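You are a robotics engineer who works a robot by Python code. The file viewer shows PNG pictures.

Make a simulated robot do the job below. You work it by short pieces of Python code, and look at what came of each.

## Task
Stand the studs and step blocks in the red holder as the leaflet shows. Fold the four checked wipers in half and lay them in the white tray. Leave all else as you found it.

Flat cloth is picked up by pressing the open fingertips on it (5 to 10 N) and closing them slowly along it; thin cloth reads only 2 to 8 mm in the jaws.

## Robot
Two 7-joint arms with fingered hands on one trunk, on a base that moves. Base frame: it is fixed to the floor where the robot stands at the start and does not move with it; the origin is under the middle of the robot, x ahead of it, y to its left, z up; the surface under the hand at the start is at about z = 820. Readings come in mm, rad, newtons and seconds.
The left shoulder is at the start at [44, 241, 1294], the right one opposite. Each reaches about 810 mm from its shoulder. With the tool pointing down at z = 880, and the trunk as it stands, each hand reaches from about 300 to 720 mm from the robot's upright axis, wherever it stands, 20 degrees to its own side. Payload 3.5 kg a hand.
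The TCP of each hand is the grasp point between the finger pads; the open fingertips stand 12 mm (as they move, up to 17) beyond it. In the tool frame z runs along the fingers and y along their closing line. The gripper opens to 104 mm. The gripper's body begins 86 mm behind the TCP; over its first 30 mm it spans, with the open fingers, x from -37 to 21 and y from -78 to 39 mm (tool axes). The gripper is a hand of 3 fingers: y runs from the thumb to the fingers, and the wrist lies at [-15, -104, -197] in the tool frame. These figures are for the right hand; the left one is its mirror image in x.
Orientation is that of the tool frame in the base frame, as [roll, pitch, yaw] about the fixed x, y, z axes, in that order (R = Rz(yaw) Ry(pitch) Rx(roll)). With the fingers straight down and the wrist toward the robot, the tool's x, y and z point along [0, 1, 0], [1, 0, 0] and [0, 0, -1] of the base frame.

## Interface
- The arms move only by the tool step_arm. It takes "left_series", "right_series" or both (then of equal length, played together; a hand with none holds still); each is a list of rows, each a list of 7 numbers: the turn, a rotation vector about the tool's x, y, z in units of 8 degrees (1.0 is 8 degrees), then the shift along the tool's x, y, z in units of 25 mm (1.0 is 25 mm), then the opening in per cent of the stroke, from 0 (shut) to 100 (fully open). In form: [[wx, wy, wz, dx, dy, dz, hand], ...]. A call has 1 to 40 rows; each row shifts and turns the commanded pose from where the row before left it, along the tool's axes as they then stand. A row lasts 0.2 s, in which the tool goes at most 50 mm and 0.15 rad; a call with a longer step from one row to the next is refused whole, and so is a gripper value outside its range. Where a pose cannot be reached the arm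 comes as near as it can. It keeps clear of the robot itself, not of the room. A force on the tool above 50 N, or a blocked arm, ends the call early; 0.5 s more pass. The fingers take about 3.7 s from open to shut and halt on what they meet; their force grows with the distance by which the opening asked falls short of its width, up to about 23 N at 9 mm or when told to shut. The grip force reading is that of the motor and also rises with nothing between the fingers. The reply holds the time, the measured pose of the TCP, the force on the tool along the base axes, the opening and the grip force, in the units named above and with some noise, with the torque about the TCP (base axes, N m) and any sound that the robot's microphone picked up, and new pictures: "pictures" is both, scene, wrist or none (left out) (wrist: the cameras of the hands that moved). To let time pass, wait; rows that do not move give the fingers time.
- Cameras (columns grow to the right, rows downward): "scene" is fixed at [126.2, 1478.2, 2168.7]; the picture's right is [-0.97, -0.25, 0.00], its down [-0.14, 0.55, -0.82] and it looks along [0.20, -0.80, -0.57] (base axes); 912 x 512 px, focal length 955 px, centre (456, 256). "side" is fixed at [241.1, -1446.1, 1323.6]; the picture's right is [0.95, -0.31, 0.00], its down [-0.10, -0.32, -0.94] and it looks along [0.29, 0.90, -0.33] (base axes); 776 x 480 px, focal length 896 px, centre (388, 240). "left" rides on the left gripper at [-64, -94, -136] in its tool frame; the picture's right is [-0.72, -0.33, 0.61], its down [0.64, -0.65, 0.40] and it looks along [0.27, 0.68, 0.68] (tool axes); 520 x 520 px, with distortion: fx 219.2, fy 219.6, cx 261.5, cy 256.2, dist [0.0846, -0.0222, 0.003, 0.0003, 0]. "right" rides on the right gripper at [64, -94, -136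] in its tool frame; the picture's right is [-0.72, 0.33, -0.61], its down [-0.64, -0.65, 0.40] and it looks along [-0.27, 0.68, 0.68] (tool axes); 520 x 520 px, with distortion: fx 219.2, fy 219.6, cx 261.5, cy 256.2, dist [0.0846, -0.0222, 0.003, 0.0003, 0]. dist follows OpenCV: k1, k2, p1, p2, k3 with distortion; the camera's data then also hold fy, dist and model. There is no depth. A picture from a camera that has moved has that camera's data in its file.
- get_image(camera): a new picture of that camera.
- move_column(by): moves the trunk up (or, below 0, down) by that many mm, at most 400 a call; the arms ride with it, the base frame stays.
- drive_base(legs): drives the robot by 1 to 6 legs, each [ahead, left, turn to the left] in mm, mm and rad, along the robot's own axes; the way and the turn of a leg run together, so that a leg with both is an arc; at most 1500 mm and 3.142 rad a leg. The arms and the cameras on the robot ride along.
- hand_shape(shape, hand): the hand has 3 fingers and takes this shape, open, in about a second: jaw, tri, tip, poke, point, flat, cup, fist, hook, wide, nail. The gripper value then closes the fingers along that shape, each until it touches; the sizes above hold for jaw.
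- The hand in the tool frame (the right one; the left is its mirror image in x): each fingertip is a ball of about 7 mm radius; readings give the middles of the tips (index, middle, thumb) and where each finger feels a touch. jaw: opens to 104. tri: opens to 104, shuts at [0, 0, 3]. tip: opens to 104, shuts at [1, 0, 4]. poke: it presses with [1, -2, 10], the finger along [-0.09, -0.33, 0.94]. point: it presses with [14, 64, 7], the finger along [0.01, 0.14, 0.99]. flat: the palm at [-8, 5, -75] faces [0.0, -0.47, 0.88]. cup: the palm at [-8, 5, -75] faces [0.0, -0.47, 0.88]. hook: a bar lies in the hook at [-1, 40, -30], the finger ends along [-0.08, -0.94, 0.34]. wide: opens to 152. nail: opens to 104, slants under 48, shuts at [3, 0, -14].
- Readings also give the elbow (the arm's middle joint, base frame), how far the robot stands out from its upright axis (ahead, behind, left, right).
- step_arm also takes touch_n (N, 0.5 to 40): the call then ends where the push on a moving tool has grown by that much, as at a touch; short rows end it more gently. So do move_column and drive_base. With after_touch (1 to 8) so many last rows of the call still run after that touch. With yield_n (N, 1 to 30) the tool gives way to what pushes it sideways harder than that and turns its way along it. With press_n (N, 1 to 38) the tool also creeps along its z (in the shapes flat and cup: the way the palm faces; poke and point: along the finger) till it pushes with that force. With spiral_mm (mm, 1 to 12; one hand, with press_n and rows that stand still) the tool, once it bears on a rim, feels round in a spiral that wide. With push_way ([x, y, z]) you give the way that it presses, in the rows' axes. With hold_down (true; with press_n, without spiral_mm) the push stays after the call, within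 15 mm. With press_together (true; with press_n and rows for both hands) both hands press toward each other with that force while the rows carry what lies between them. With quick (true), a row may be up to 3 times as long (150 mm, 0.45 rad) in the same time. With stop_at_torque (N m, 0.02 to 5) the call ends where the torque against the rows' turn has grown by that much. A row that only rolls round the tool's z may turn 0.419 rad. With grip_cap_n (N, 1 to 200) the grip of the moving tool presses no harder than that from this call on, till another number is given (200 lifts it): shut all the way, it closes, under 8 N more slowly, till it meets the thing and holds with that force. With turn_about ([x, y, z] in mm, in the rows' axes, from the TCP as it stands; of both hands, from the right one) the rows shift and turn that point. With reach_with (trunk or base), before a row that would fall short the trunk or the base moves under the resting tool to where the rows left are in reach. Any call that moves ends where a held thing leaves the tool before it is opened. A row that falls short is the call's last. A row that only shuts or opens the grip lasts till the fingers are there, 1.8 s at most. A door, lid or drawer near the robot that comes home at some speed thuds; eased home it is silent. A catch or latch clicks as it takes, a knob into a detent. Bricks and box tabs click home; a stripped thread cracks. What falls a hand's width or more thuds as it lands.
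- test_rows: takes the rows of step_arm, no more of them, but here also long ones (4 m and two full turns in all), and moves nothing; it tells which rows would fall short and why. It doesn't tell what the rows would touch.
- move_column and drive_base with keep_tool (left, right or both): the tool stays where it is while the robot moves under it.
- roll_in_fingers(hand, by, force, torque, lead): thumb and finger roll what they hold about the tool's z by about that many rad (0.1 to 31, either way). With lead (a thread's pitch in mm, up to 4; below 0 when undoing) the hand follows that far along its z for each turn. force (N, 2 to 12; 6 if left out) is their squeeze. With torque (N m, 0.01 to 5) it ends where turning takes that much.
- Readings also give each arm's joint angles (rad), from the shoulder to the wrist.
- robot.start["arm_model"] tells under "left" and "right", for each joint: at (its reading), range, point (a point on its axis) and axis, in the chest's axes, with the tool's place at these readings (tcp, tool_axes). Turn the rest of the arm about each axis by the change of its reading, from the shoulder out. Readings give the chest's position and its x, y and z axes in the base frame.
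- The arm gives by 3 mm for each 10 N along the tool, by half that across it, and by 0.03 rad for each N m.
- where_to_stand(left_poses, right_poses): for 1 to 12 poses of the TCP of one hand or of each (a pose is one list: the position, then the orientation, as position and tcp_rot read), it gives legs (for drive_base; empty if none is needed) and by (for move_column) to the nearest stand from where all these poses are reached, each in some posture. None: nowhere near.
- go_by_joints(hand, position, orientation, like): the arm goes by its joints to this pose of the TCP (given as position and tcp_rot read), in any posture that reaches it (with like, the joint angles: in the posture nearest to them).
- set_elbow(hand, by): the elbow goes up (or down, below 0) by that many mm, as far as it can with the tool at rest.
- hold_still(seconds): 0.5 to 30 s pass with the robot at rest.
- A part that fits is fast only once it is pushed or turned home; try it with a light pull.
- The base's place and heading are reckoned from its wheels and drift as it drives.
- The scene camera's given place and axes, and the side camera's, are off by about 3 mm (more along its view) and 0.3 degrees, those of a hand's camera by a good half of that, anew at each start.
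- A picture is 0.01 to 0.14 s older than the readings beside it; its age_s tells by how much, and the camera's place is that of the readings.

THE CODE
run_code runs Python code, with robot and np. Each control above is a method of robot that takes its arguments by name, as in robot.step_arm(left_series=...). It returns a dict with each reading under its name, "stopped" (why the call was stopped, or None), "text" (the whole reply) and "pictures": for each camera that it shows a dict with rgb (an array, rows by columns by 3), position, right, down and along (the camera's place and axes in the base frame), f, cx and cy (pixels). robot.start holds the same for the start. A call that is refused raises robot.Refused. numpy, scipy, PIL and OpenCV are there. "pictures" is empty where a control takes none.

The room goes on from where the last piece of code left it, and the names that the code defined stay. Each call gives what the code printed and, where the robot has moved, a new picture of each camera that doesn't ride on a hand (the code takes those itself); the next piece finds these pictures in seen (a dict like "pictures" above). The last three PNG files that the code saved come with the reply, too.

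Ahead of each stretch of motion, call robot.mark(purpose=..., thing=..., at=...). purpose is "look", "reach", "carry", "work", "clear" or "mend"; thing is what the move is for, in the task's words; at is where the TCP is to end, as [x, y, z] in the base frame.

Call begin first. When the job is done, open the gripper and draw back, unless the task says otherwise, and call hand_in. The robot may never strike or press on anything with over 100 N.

Request:
begin()

```text
The code runs in /workdir/runs/start0.
time: 0.0
left_position: [473.3, 98.4, 1066.5]
left_tcp_rot: [3.142, 0.0, 1.571]
left_contact_force: [0.0, 0.0, 0.0]
left_moment: [0.0, 0.0, 0.0]
left_gripper_width: 103.7
left_grasp_force: 0.1
left_shape: jaw
left_fingertips: [[-6.3, 58.3, 3.3], [10.7, 59.0, 3.6], [-0.5, -59.4, 1.7]]
left_joint angles: [1.218, 0.546, -1.201, 2.053, 0.67, -1.696, 1.267]
left_elbow: [296.0, 374.0, 1193.0]
right_position: [448.9, -383.0, 982.8]
right_tcp_rot: [-3.142, 0.0, 1.571]
right_contact_force: [0.0, 0.0, 0.0]
right_moment: [0.0, 0.0, 0.0]
right_gripper_width: 103.7
right_grasp_force: 0.1
right_shape: jaw
right_fingertips: [[6.5, 57.7, 3.4], [-10.8, 58.6, 3.8], [-0.4, -59.0, 2.1]]
right_joint angles: [0.155, 1.042, -0.143, 2.018, 0.778, -1.18, 0.494]
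right_elbow: [86.0, -499.0, 1142.0]
trunk travel left (down, up): [-390.0, 364.0]
robot x, y, heading: [0.8, 0.3, 0.003]
stands out: [550.0, 240.0, 440.0, 580.0]
chest position: [24.1, 0.0, 1295.8]
chest axes: [[0.9978, 0.0, -0.0669], [0.0, 1.0, 0.0], [0.0669, 0.0, 0.9978]]
at 0 s; pictures: scene, side
```

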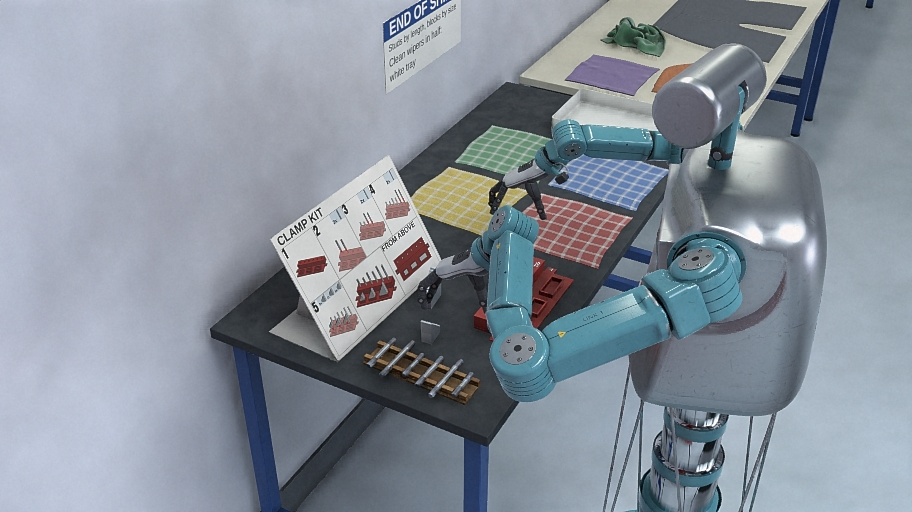

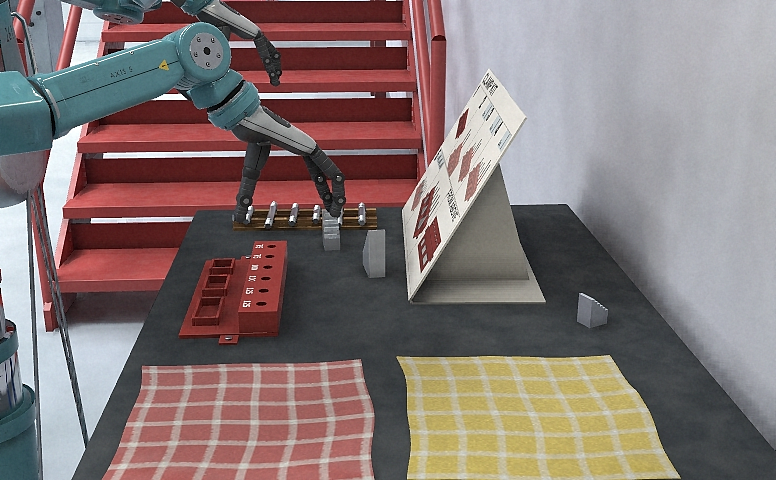

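```python
from PIL import Image
import cv2, json
print(robot.start.keys())
print(robot.start['text'])
print(json.dumps(robot.start['arm_model'],default=str))
P={}
for c in ['scene','side','left','right']:
    r=robot.get_image(camera=c)
    P[c]=r['pictures'][c]
    print(c,{k:v for k,v in P[c].items() if k!='rgb'})
def save(img,name,box=None,s=1):
    if isinstance(img,dict): img=img['rgb']
    im=Image.fromarray(np.asarray(img).astype(np.uint8))
    if box: im=im.crop(box)
    if s!=1: im=im.resize((int(im.width*s),int(im.height*s)),Image.LANCZOS)
    im.save(name)
save(P['left'],'l.png',s=2); save(P['right'],'r.png',s=2); save(P['scene'],'s.png',(260,140,600,420),4)
```

```text
dict_keys(['stopped', 'text', 'time', 'left_position', 'left_tcp_rot', 'left_contact_force', 'left_moment', 'left_gripper_width', 'left_grasp_force', 'left_shape', 'left_fingertips', 'left_joint angles', 'left_elbow', 'right_position', 'right_tcp_rot', 'right_contact_force', 'right_moment', 'right_gripper_width', 'right_grasp_force', 'right_shape', 'right_fingertips', 'right_joint angles', 'right_elbow', 'trunk travel left (down, up)', 'robot x, y, heading', 'stands out', 'chest position', 'chest axes', 'pictures', 'arm_model'])
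time: 0.0
left_position: [473.3, 98.4, 1066.5]
left_tcp_rot: [3.142, 0.0, 1.571]
left_contact_force: [0.0, 0.0, 0.0]
left_moment: [0.0, 0.0, 0.0]
left_gripper_width: 103.7
left_grasp_force: 0.1
left_shape: jaw
left_fingertips: [[-6.3, 58.3, 3.3], [10.7, 59.0, 3.6], [-0.5, -59.4, 1.7]]
left_joint angles: [1.218, 0.546, -1.201, 2.053, 0.67, -1.696, 1.267]
left_elbow: [296.0, 374.0, 1193.0]
right_position: [448.9, -383.0, 982.8]
right_tcp_rot: [-3.142, 0.0, 1.571]
right_contact_force: [0.0, 0.0, 0.0]
right_moment: [0.0, 0.0, 0.0]
right_gripper_width: 103.7
right_grasp_force: 0.1
right_shape: jaw
right_fingertips: [[6.5, 57.7, 3.4], [-10.8, 58.6, 3.8], [-0.4, -59.0, 2.1]]
right_joint angles: [0.155, 1.042, -0.143, 2.018, 0.778, -1.18, 0.494]
right_elbow: [86.0, -499.0, 1142.0]
trunk travel left (down, up): [-390.0, 364.0]
robot x, y, heading: [0.8, 0.3, 0.003]
stands out: [550.0, 240.0, 440.0, 580.0]
chest position: [24.1, 0.0, 1295.8]
chest axes: [[0.9978, 0.0, -0.0669], [0.0, 1.0, 0.0], [0.0669, 0.0, 0.9978]]
{"left": {"at": [1.21841, 0.54646, -1.20096, 2.05216, 0.67038, -1.69698, 1.26711], "range": [[-1.15192, 2.96706], [-0.40143, 2.56563], [-2.56563, 2.56563], [0.03491, 2.51327], [-2.86234, 2.86234], [-2.00713, 2.00713], [-3.00197, 3.00197]], "point": [[20.0, 173.5, 0.0], [20.0, 240.5, 0.0], [92.5, 287.5, -26.7], [278.5, 374.4, -84.0], [319.3, 292.7, -63.5], [346.3, 113.4, -8.8], [382.2, 113.5, -50.4]], "axis": [[0.0, -1.0, 0.0], [0.3452, 0.0, 0.9385], [-0.8018, -0.5197, 0.2949], [-0.1456, -0.3088, -0.9399], [-0.1425, 0.9467, -0.2889], [-0.7223, -0.299, -0.6235], [-0.6534, -0.0002, 0.757]], "slides": [false, false, false, false, false, false, false], "tcp": [463.6, 98.4, -198.7], "tool_axes": [[-0.0002, 1.0, 0.0002], [0.9978, 0.0001, 0.0662], [0.0662, 0.0002, -0.9978]]},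 "right": {"at": [0.15603, 1.04196, -0.14382, 2.0183, 0.77929, -1.18019, 0.49428], "range": [[-1.15192, 2.96706], [-0.40143, 2.56563], [-2.56563, 2.56563], [0.03491, 2.51327], [-2.86234, 2.86234], [-2.00713, 2.00713], [-3.00197, 3.00197]], "point": [[20.0, -173.5, 0.0], [20.0, -240.5, 0.0], [27.1, -318.6, -45.1], [72.3, -498.8, -149.4], [163.8, -481.2, -140.2], [327.5, -398.1, -94.0], [363.4, -398.1, -135.6]], "axis": [[0.0, -1.0, 0.0], [-0.9879, 0.0, -0.1554], [0.0784, -0.8634, -0.4985], [0.0089, -0.4994, 0.8663], [0.8648, 0.4389, 0.2441], [0.3592, -0.8802, 0.3101], [0.6538, 0.0002, -0.7567]], "slides": [false, false, false, false, false, false, false], "tcp": [444.8, -383.0, -283.8], "tool_axes": [[-0.0002, 1.0, 0.0001], [0.9978, 0.0002, 0.0667], [0.0667, 0.0001, -0.9978]]}}
scene {'position': array([ 126.2, 1478.2, 2168.7]), 'right': array([-0.9685, -0.2492,  0.    ]), 'down': array([-0.142 ,  0.552 , -0.8216]), 'along': array([ 0.2047, -0.7957, -0.57  ]), 'f': 955.4, 'cx': 456.0, 'cy': 256.0, 'age_s': 0.031}
side {'position': array([  241.1, -1446.1,  1323.6]), 'right': array([ 0.9517, -0.307 ,  0.    ]), 'down': array([-0.1025, -0.3178, -0.9426]), 'along': array([ 0.2894,  0.8971, -0.334 ]), 'f': 895.7, 'cx': 388.0, 'cy': 240.0, 'age_s': 0.031}
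left {'position': array([ 379.2,   34.1, 1201.9]), 'right': array([-0.3274, -0.7203, -0.6115]), 'down': array([-0.6536,  0.64  , -0.404 ]), 'along': array([ 0.6824,  0.2675, -0.6803]), 'f': 219.2, 'cx': 261.5, 'cy': 256.2, 'fy': 219.6, 'dist': array([ 0.0846, -0.0222,  0.003 ,  0.0003,  0.    ]), 'model': 'radial', 'age_s': 0.036}
right {'position': array([ 354.7, -318.8, 1118.4]), 'right': array([ 0.3271, -0.7182,  0.6141]), 'down': array([-0.6532, -0.6415, -0.4024]), 'along': array([ 0.6828, -0.2696, -0.679 ]), 'f': 219.2, 'cx': 261.5, 'cy': 256.2, 'fy': 219.6, 'dist': array([ 0.0846, -0.0222,  0.003 ,  0.0003,  0.    ]), 'model': 'radial', 'age_s': 0.023}
at 0 s; pictures: l.png, r.png, s.png
```

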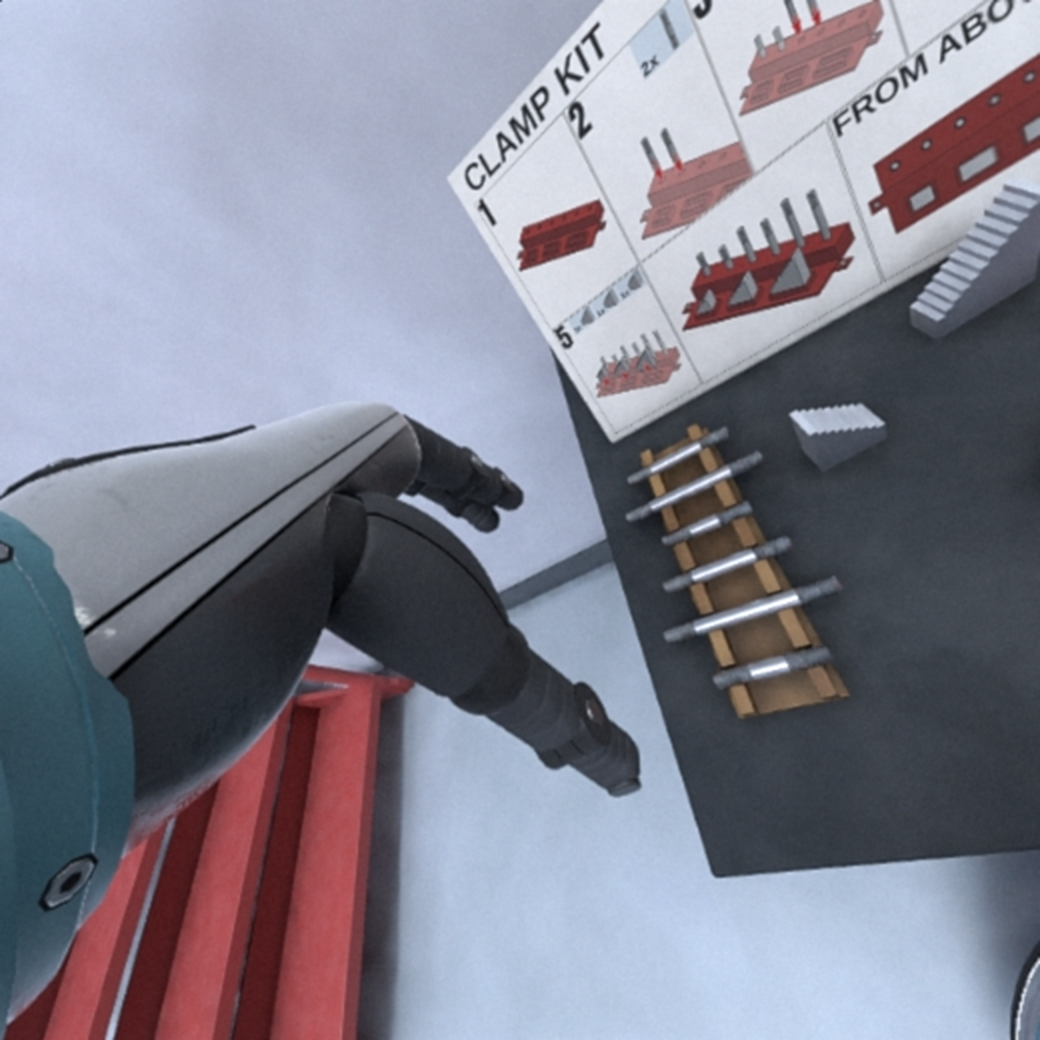

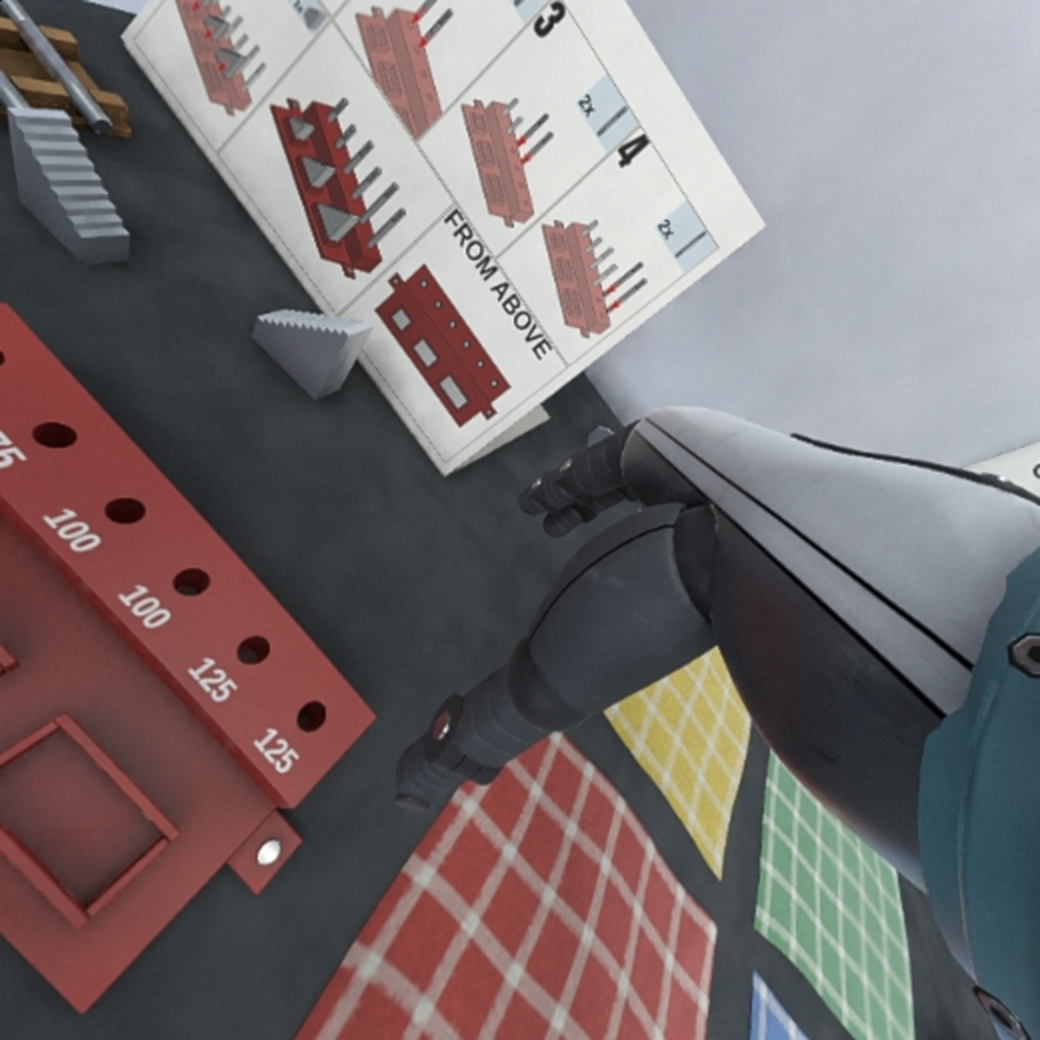

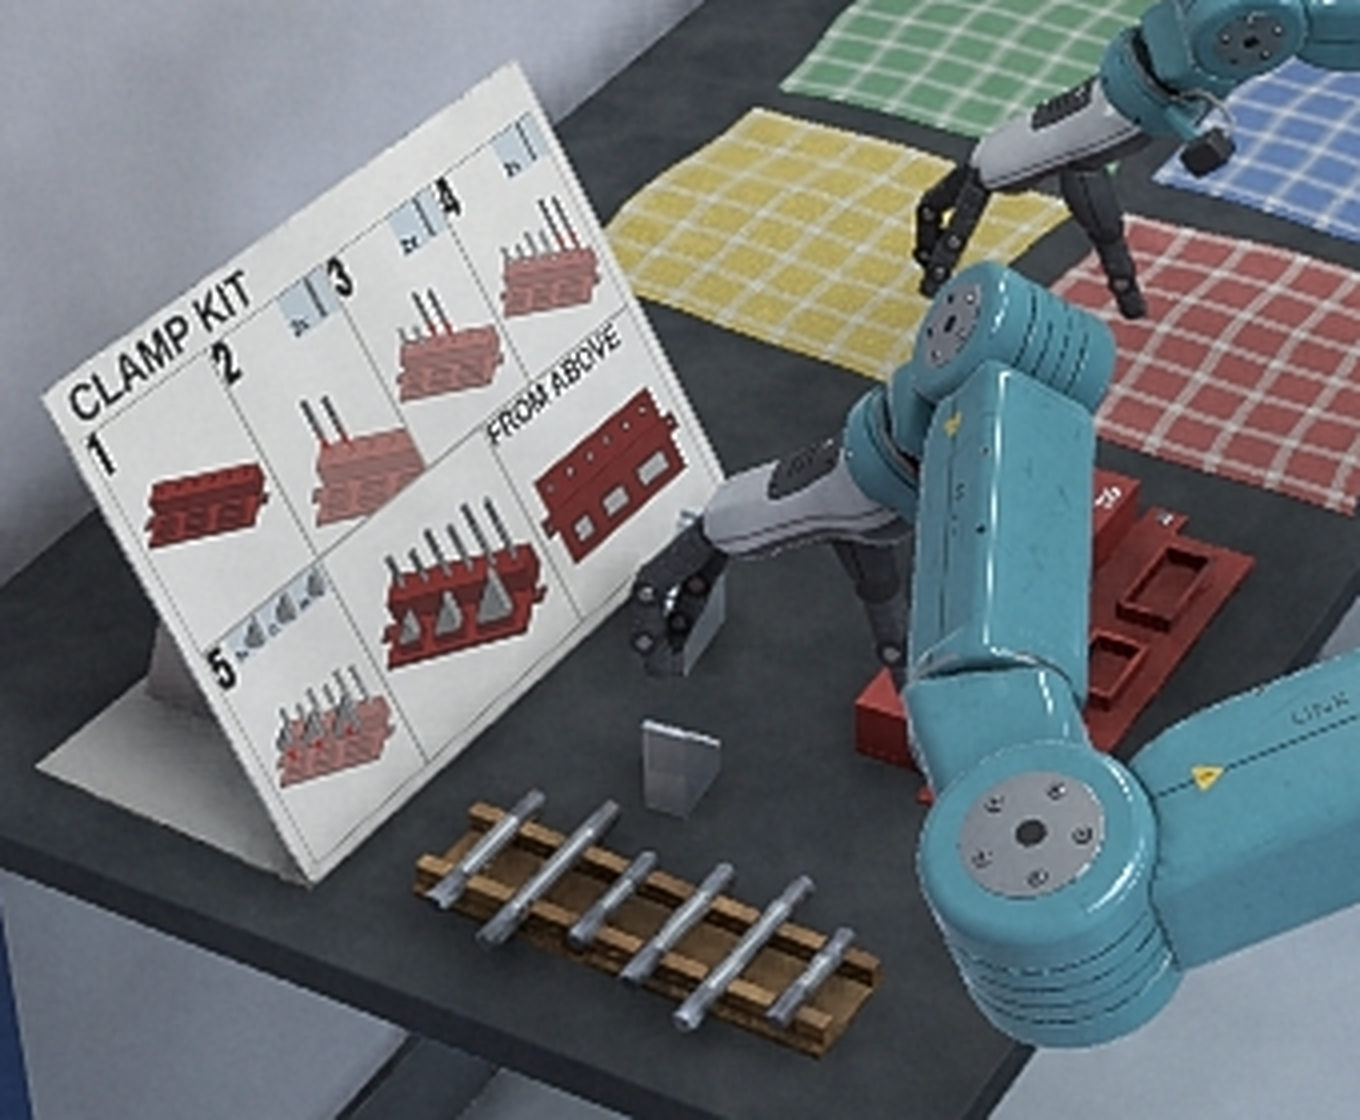

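```python
def grab(c,n=1):
    acc=None
    for i in range(n):
        p=robot.get_image(camera=c)['pictures'][c]
        acc=p['rgb'].astype(float) if acc is None else acc+p['rgb']
    p=dict(p); p['rgb']=(acc/n).clip(0,255).astype(np.uint8); return p
for c in ['scene','side','left','right']: P[c]=grab(c,6)
P0=dict(P)
save(P['side'],'a.png',(160,170,420,370),5)
save(P['side'],'b.png',(380,50,660,360),4)
save(P['scene'],'c.png',(370,0,760,280),3.5)
print(robot.get_image(camera='side')['text'])
```

```text
taken
at 0 s; pictures: a.png, b.png, c.png
```

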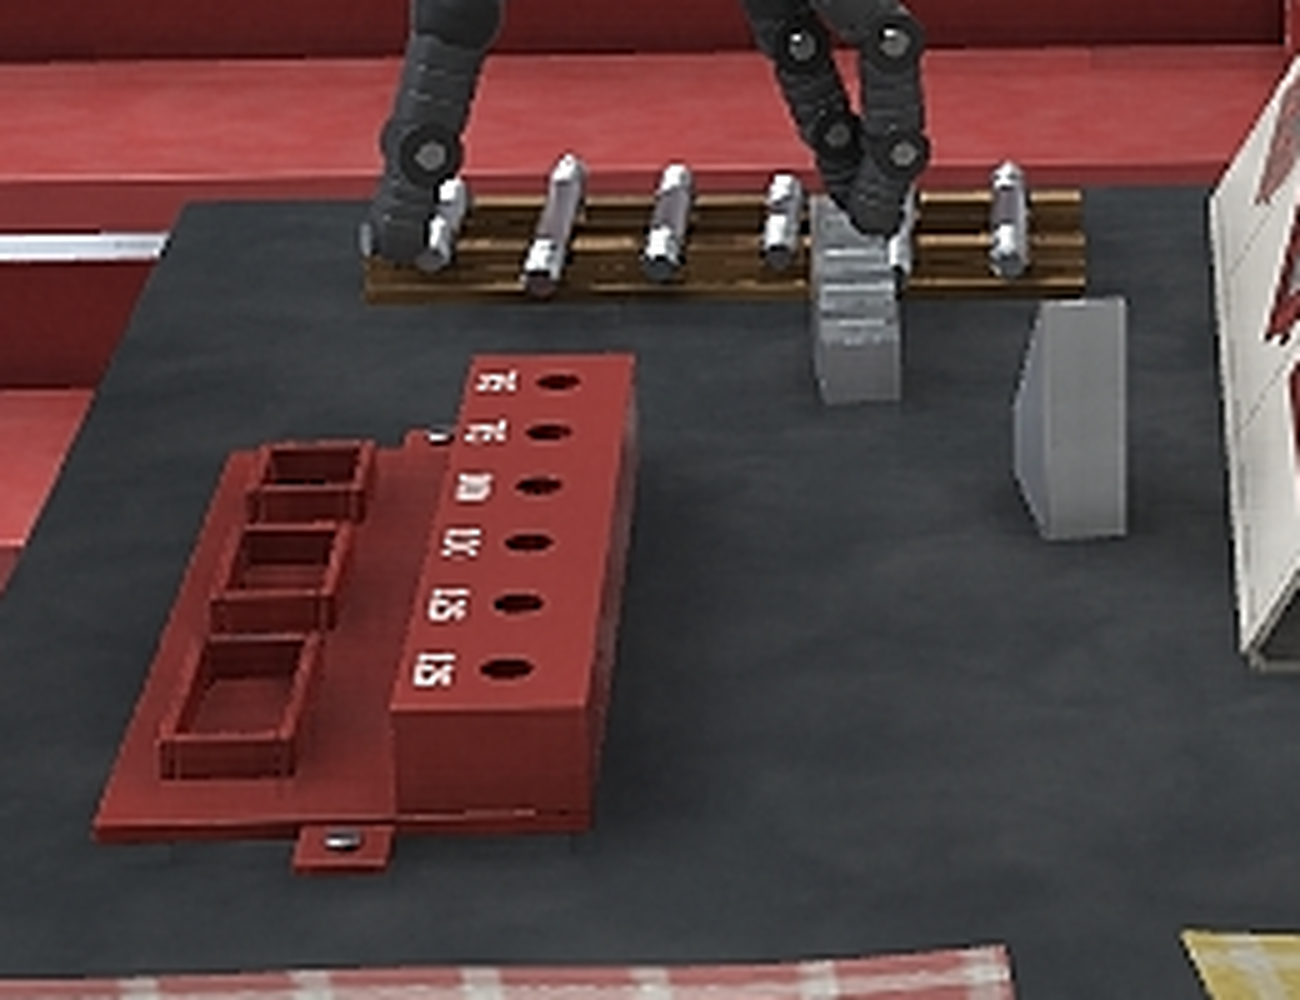

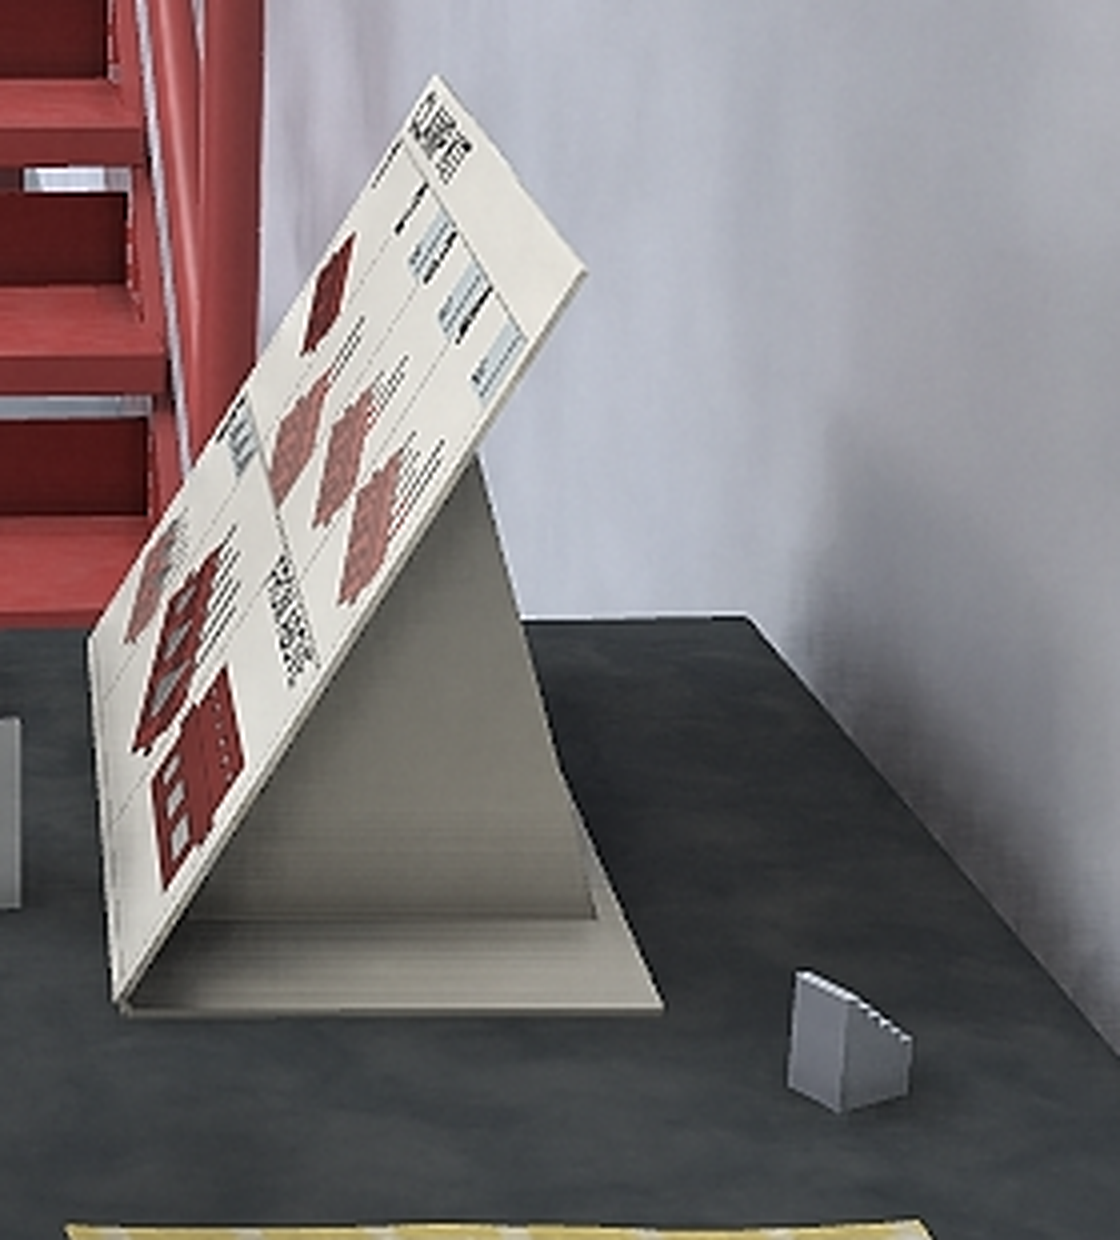

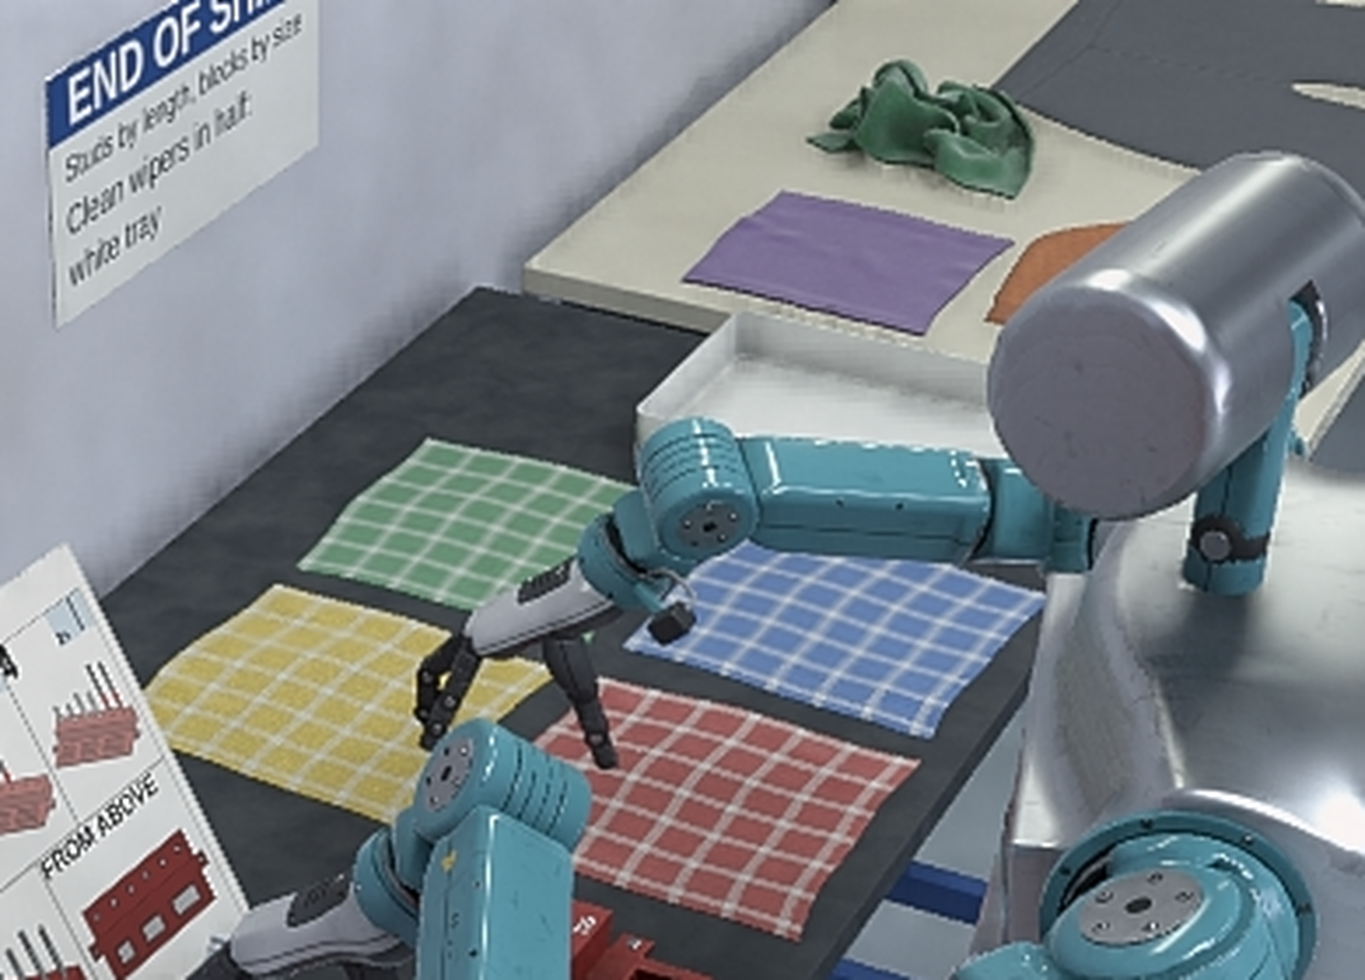

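```python
from scipy.spatial.transform import Rotation as Rot
def camR(p): return np.array([p['right'],p['down'],p['along']],float)
def orth(R):
    u,s,vt=np.linalg.svd(R); return u@vt
def Kd(p):
    K=np.array([[p['f'],0,p['cx']],[0,p.get('fy',p['f']),p['cy']],[0,0,1.]]); return K,np.array(p.get('dist',np.zeros(5)),float)
def proj(p,X):
    X=np.asarray(X,float); sh=X.shape[:-1]
    Xc=(X.reshape(-1,3)-p['position'])@orth(camR(p)).T
    K,d=Kd(p); x=Xc[:,0]/Xc[:,2]; y=Xc[:,1]/Xc[:,2]; r2=x*x+y*y
    k=1+d[0]*r2+d[1]*r2**2+d[4]*r2**3
    xd=x*k+2*d[2]*x*y+d[3]*(r2+2*x*x); yd=y*k+d[2]*(r2+2*y*y)+2*d[3]*x*y
    uv=np.stack([K[0,0]*xd+K[0,2],K[1,1]*yd+K[1,2]],-1)
    bad=(Xc[:,2]<=0)|((r2>3.6)&(d[0]!=0)); uv[bad]=-1e4
    return uv.reshape(sh+(2,))
def ray(p,uv):
    K,d=Kd(p)
    x=cv2.undistortPointsIter(np.array([[uv]],float),K,d,None,None,(3,100,1e-9))[0,0]
    v=orth(camR(p)).T@np.array([x[0],x[1],1.]); return v/np.linalg.norm(v)
def onz(p,uv,z):
    v=ray(p,uv); return p['position']+v*(z-p['position'][2])/v[2]
def tri(obs):
    A=np.zeros((3,3));b=np.zeros(3)
    for p,uv in obs:
        v=ray(p,uv);M=np.eye(3)-np.outer(v,v);A+=M;b+=M@p['position']
    X=np.linalg.solve(A,b)
    return X,[np.round(proj(p,X)-uv,1) for p,uv in obs]
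# pixel convention: continuous coordinates, pixel i spans i..i+1
def rect(p,xr,yr,z,s=2,grid=50,name=None):
    xs=np.arange(xr[1],xr[0],-1/s)-0.5/s; ys=np.arange(yr[1],yr[0],-1/s)-0.5/s
    X,Y=np.meshgrid(xs,ys,indexing='ij')
    uv=proj(p,np.stack([X,Y,np.full_like(X,z)],-1)).astype(np.float32)-0.5
    im=cv2.remap(p['rgb'],uv[...,0],uv[...,1],cv2.INTER_CUBIC)
    if grid:
        ov=im.copy()
        for x in np.arange(np.ceil(xr[0]/grid)*grid,xr[1],grid):
            r=int((xr[1]-x)*s); cv2.line(ov,(0,r),(im.shape[1],r),(0,255,255),1)
        for y in np.arange(np.ceil(yr[0]/grid)*grid,yr[1],grid):
            c=int((yr[1]-y)*s); cv2.line(ov,(c,0),(c,im.shape[0]),(0,255,255),1)
        im=cv2.addWeighted(im,0.7,ov,0.3,0)
        for x in np.arange(np.ceil(xr[0]/grid)*grid,xr[1],grid):
            r=int((xr[1]-x)*s); cv2.putText(im,str(int(x)),(2,r-2),0,0.45,(255,255,0),1)
        for y in np.arange(np.ceil(yr[0]/grid)*grid,yr[1],grid):
            c=int((yr[1]-y)*s); cv2.putText(im,str(int(y)),(c+2,12),0,0.45,(255,255,0),1)
    if name: save(im,name)
    return im
rect(P['scene'],(150,950),(-1250,350),820,1,100,'a.png')
rect(P['side'],(150,950),(-750,350),820,1.3,100,'b.png')
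a=rect(P['left'],(200,900),(-750,350),820,1.3,100);b=rect(P['right'],(200,900),(-750,350),820,1.3,100)
save(np.vstack([a,b]),'c.png')
```

```text
at 0 s; pictures: a.png, b.png, c.png
```

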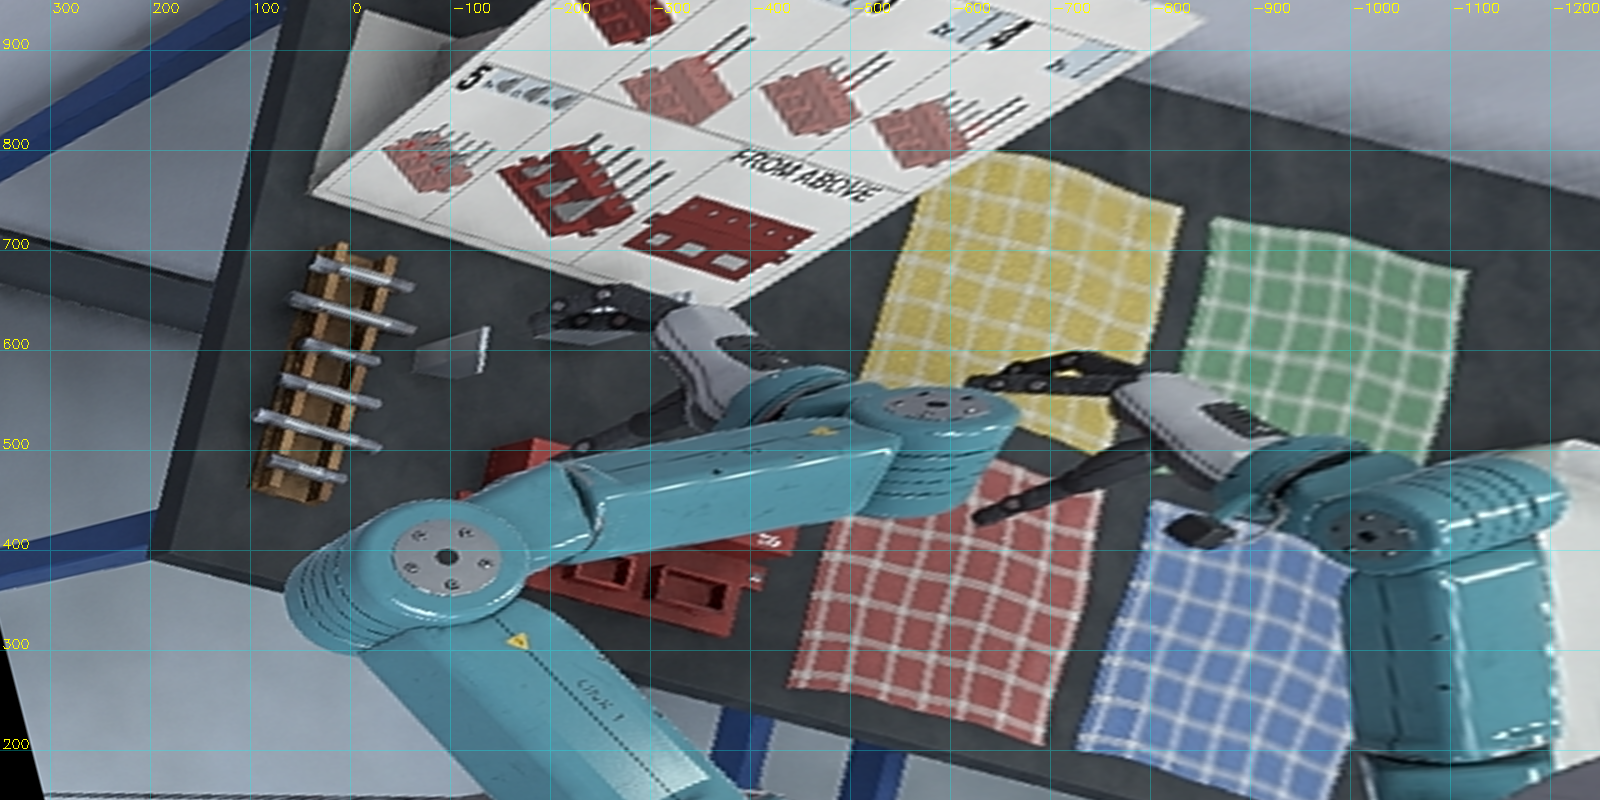

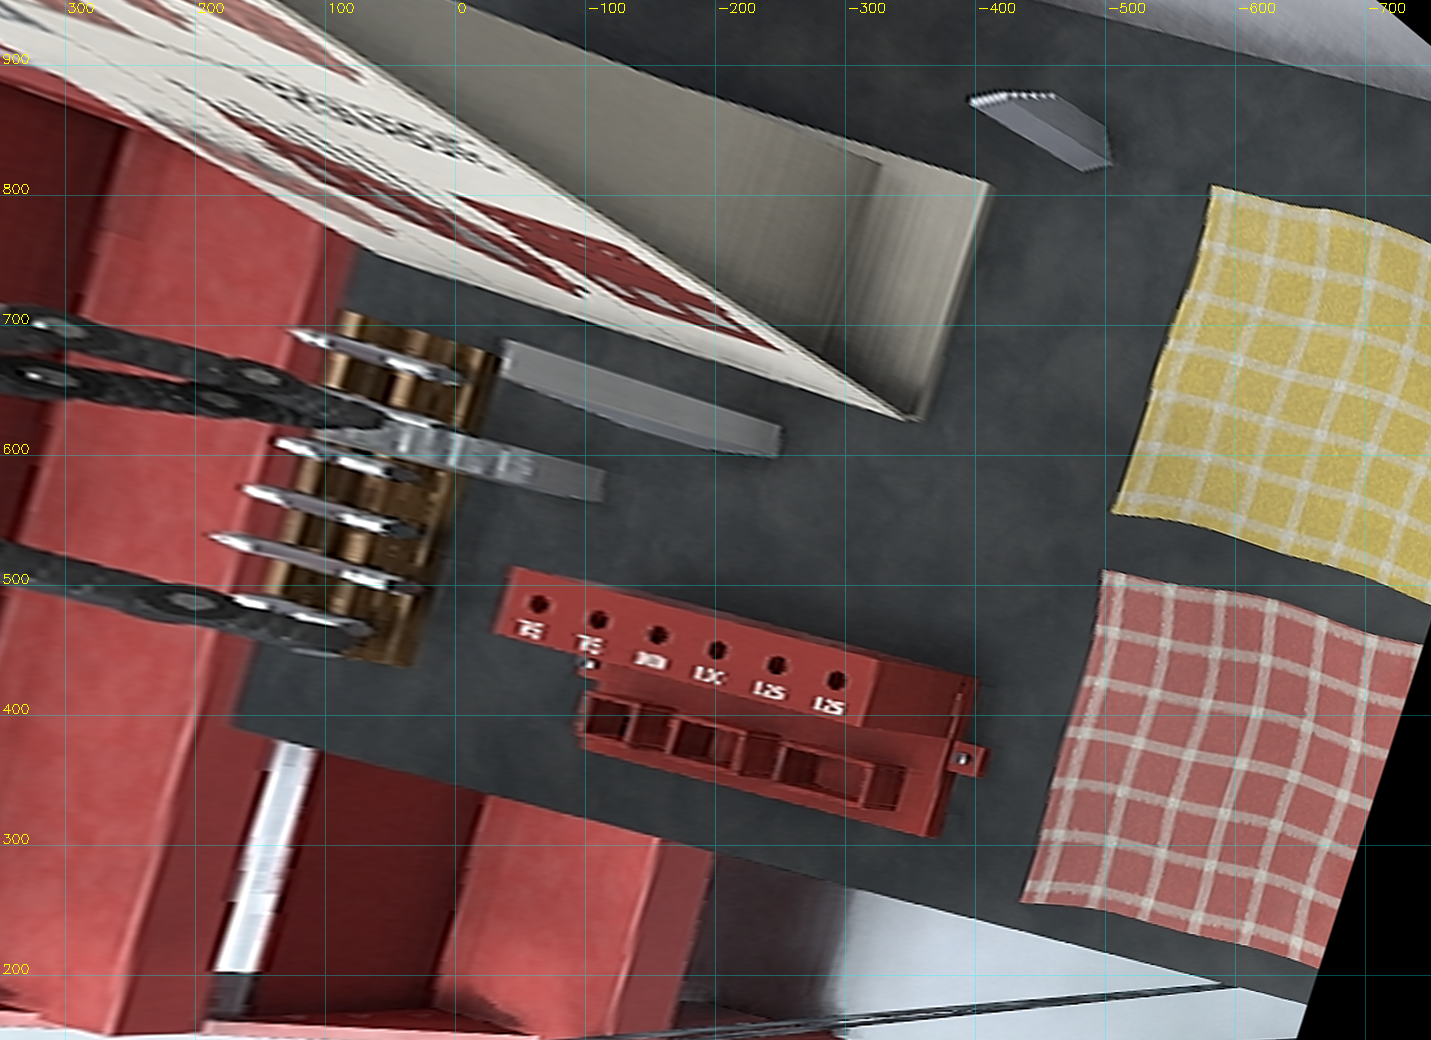

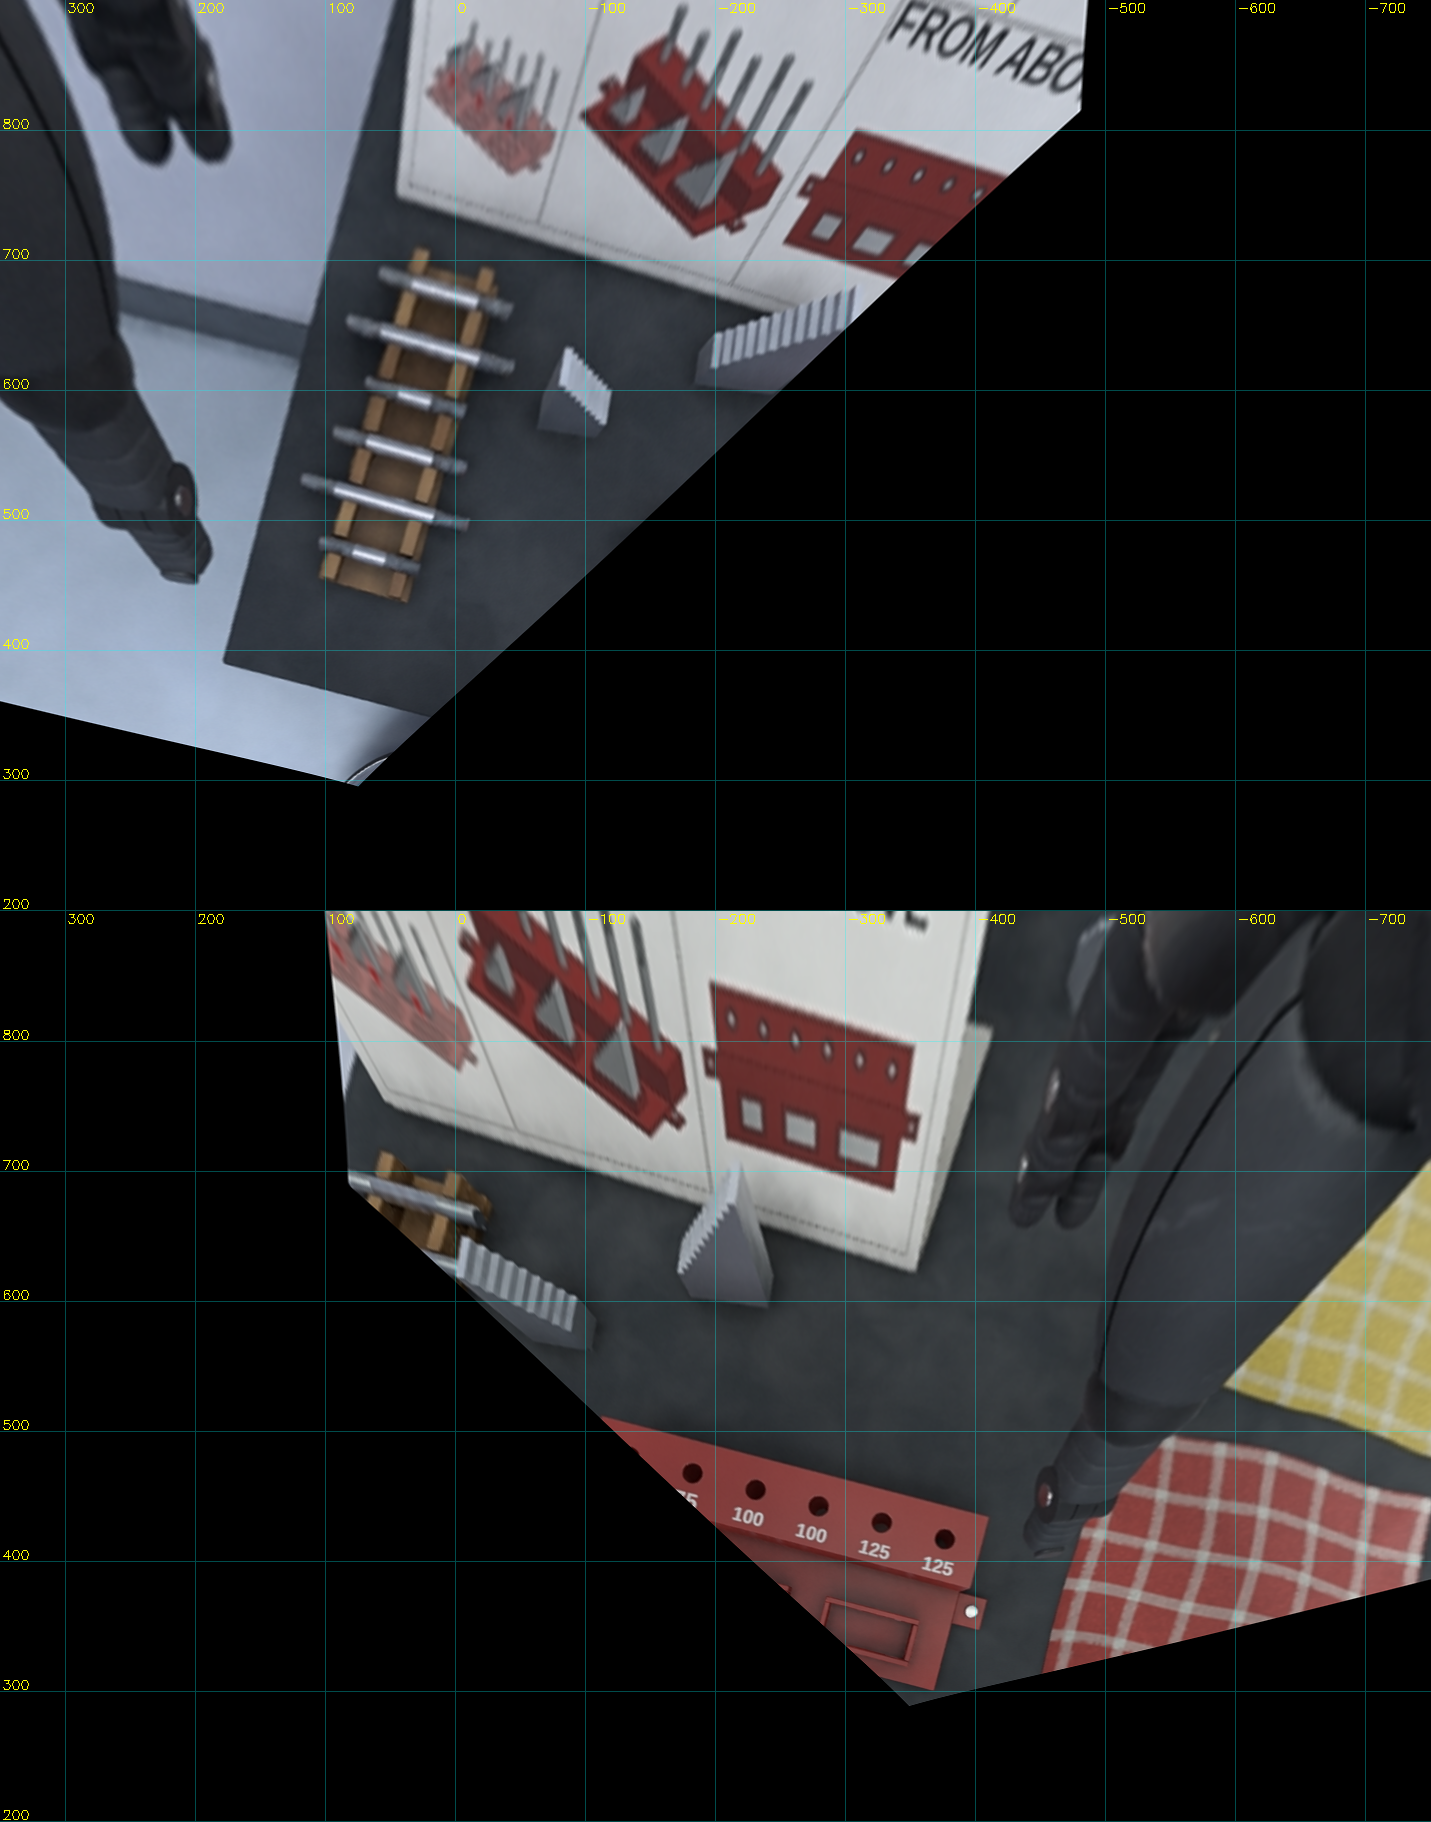

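```python
TL,e=tri([(P['scene'],(260+42/4,140+390/4)),(P['side'],(380+436/4,50+75/4)),(P['left'],(448/2,178/2))]);print(TL,e)
TR,e=tri([(P['scene'],(260+514/4,140+62/4)),(P['side'],(380+586/4,50+272/4)),(P['right'],(765/2,225/2))]);print(TR,e)
BL,e=tri([(P['scene'],(260+311/4,140+880/4)),(P['right'],(122/2,38/2)),(P['left'],(611/2,441/2))]);print(BL,e)
BR,e=tri([(P['side'],(380+118/4,50+1003/4)),(P['right'],(445/2,474/2))]);print(BR,e)
def rectq(p,O,U,V,w,h):
    a,b=np.meshgrid((np.arange(w)+.5)/w,(np.arange(h)+.5)/h)
    X=O+a[...,None]*U+b[...,None]*V
    uv=proj(p,X).astype(np.float32)-0.5
    return cv2.remap(p['rgb'],uv[...,0],uv[...,1],cv2.INTER_CUBIC)
for c,n in zip(['scene','left','right'],'abc'):
    save(rectq(P[c],TL,TR-TL,BL-TL,1600,1130),n+'.png')
```

```text
[ 895.51401407   -1.36288696 1084.0572802 ] [array([1.4, 1.5]), array([ 1.6, -0.7]), array([-0.8, -0.6])]
[ 771.17253989 -398.66870542 1083.7002264 ] [array([ 0.7, -0.1]), array([ 1.2, -1. ]), array([-1.4,  0.3])]
[750.84559048  45.68537563 825.43862659] [array([1.7, 1.3]), array([2.8, 0.4]), array([-1. , -0.1])]
[ 624.79475627 -352.75086002  821.77210267] [array([-0.5,  0.5]), array([ 0.4, -0.5])]
at 0 s; pictures: a.png, b.png, c.png
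```

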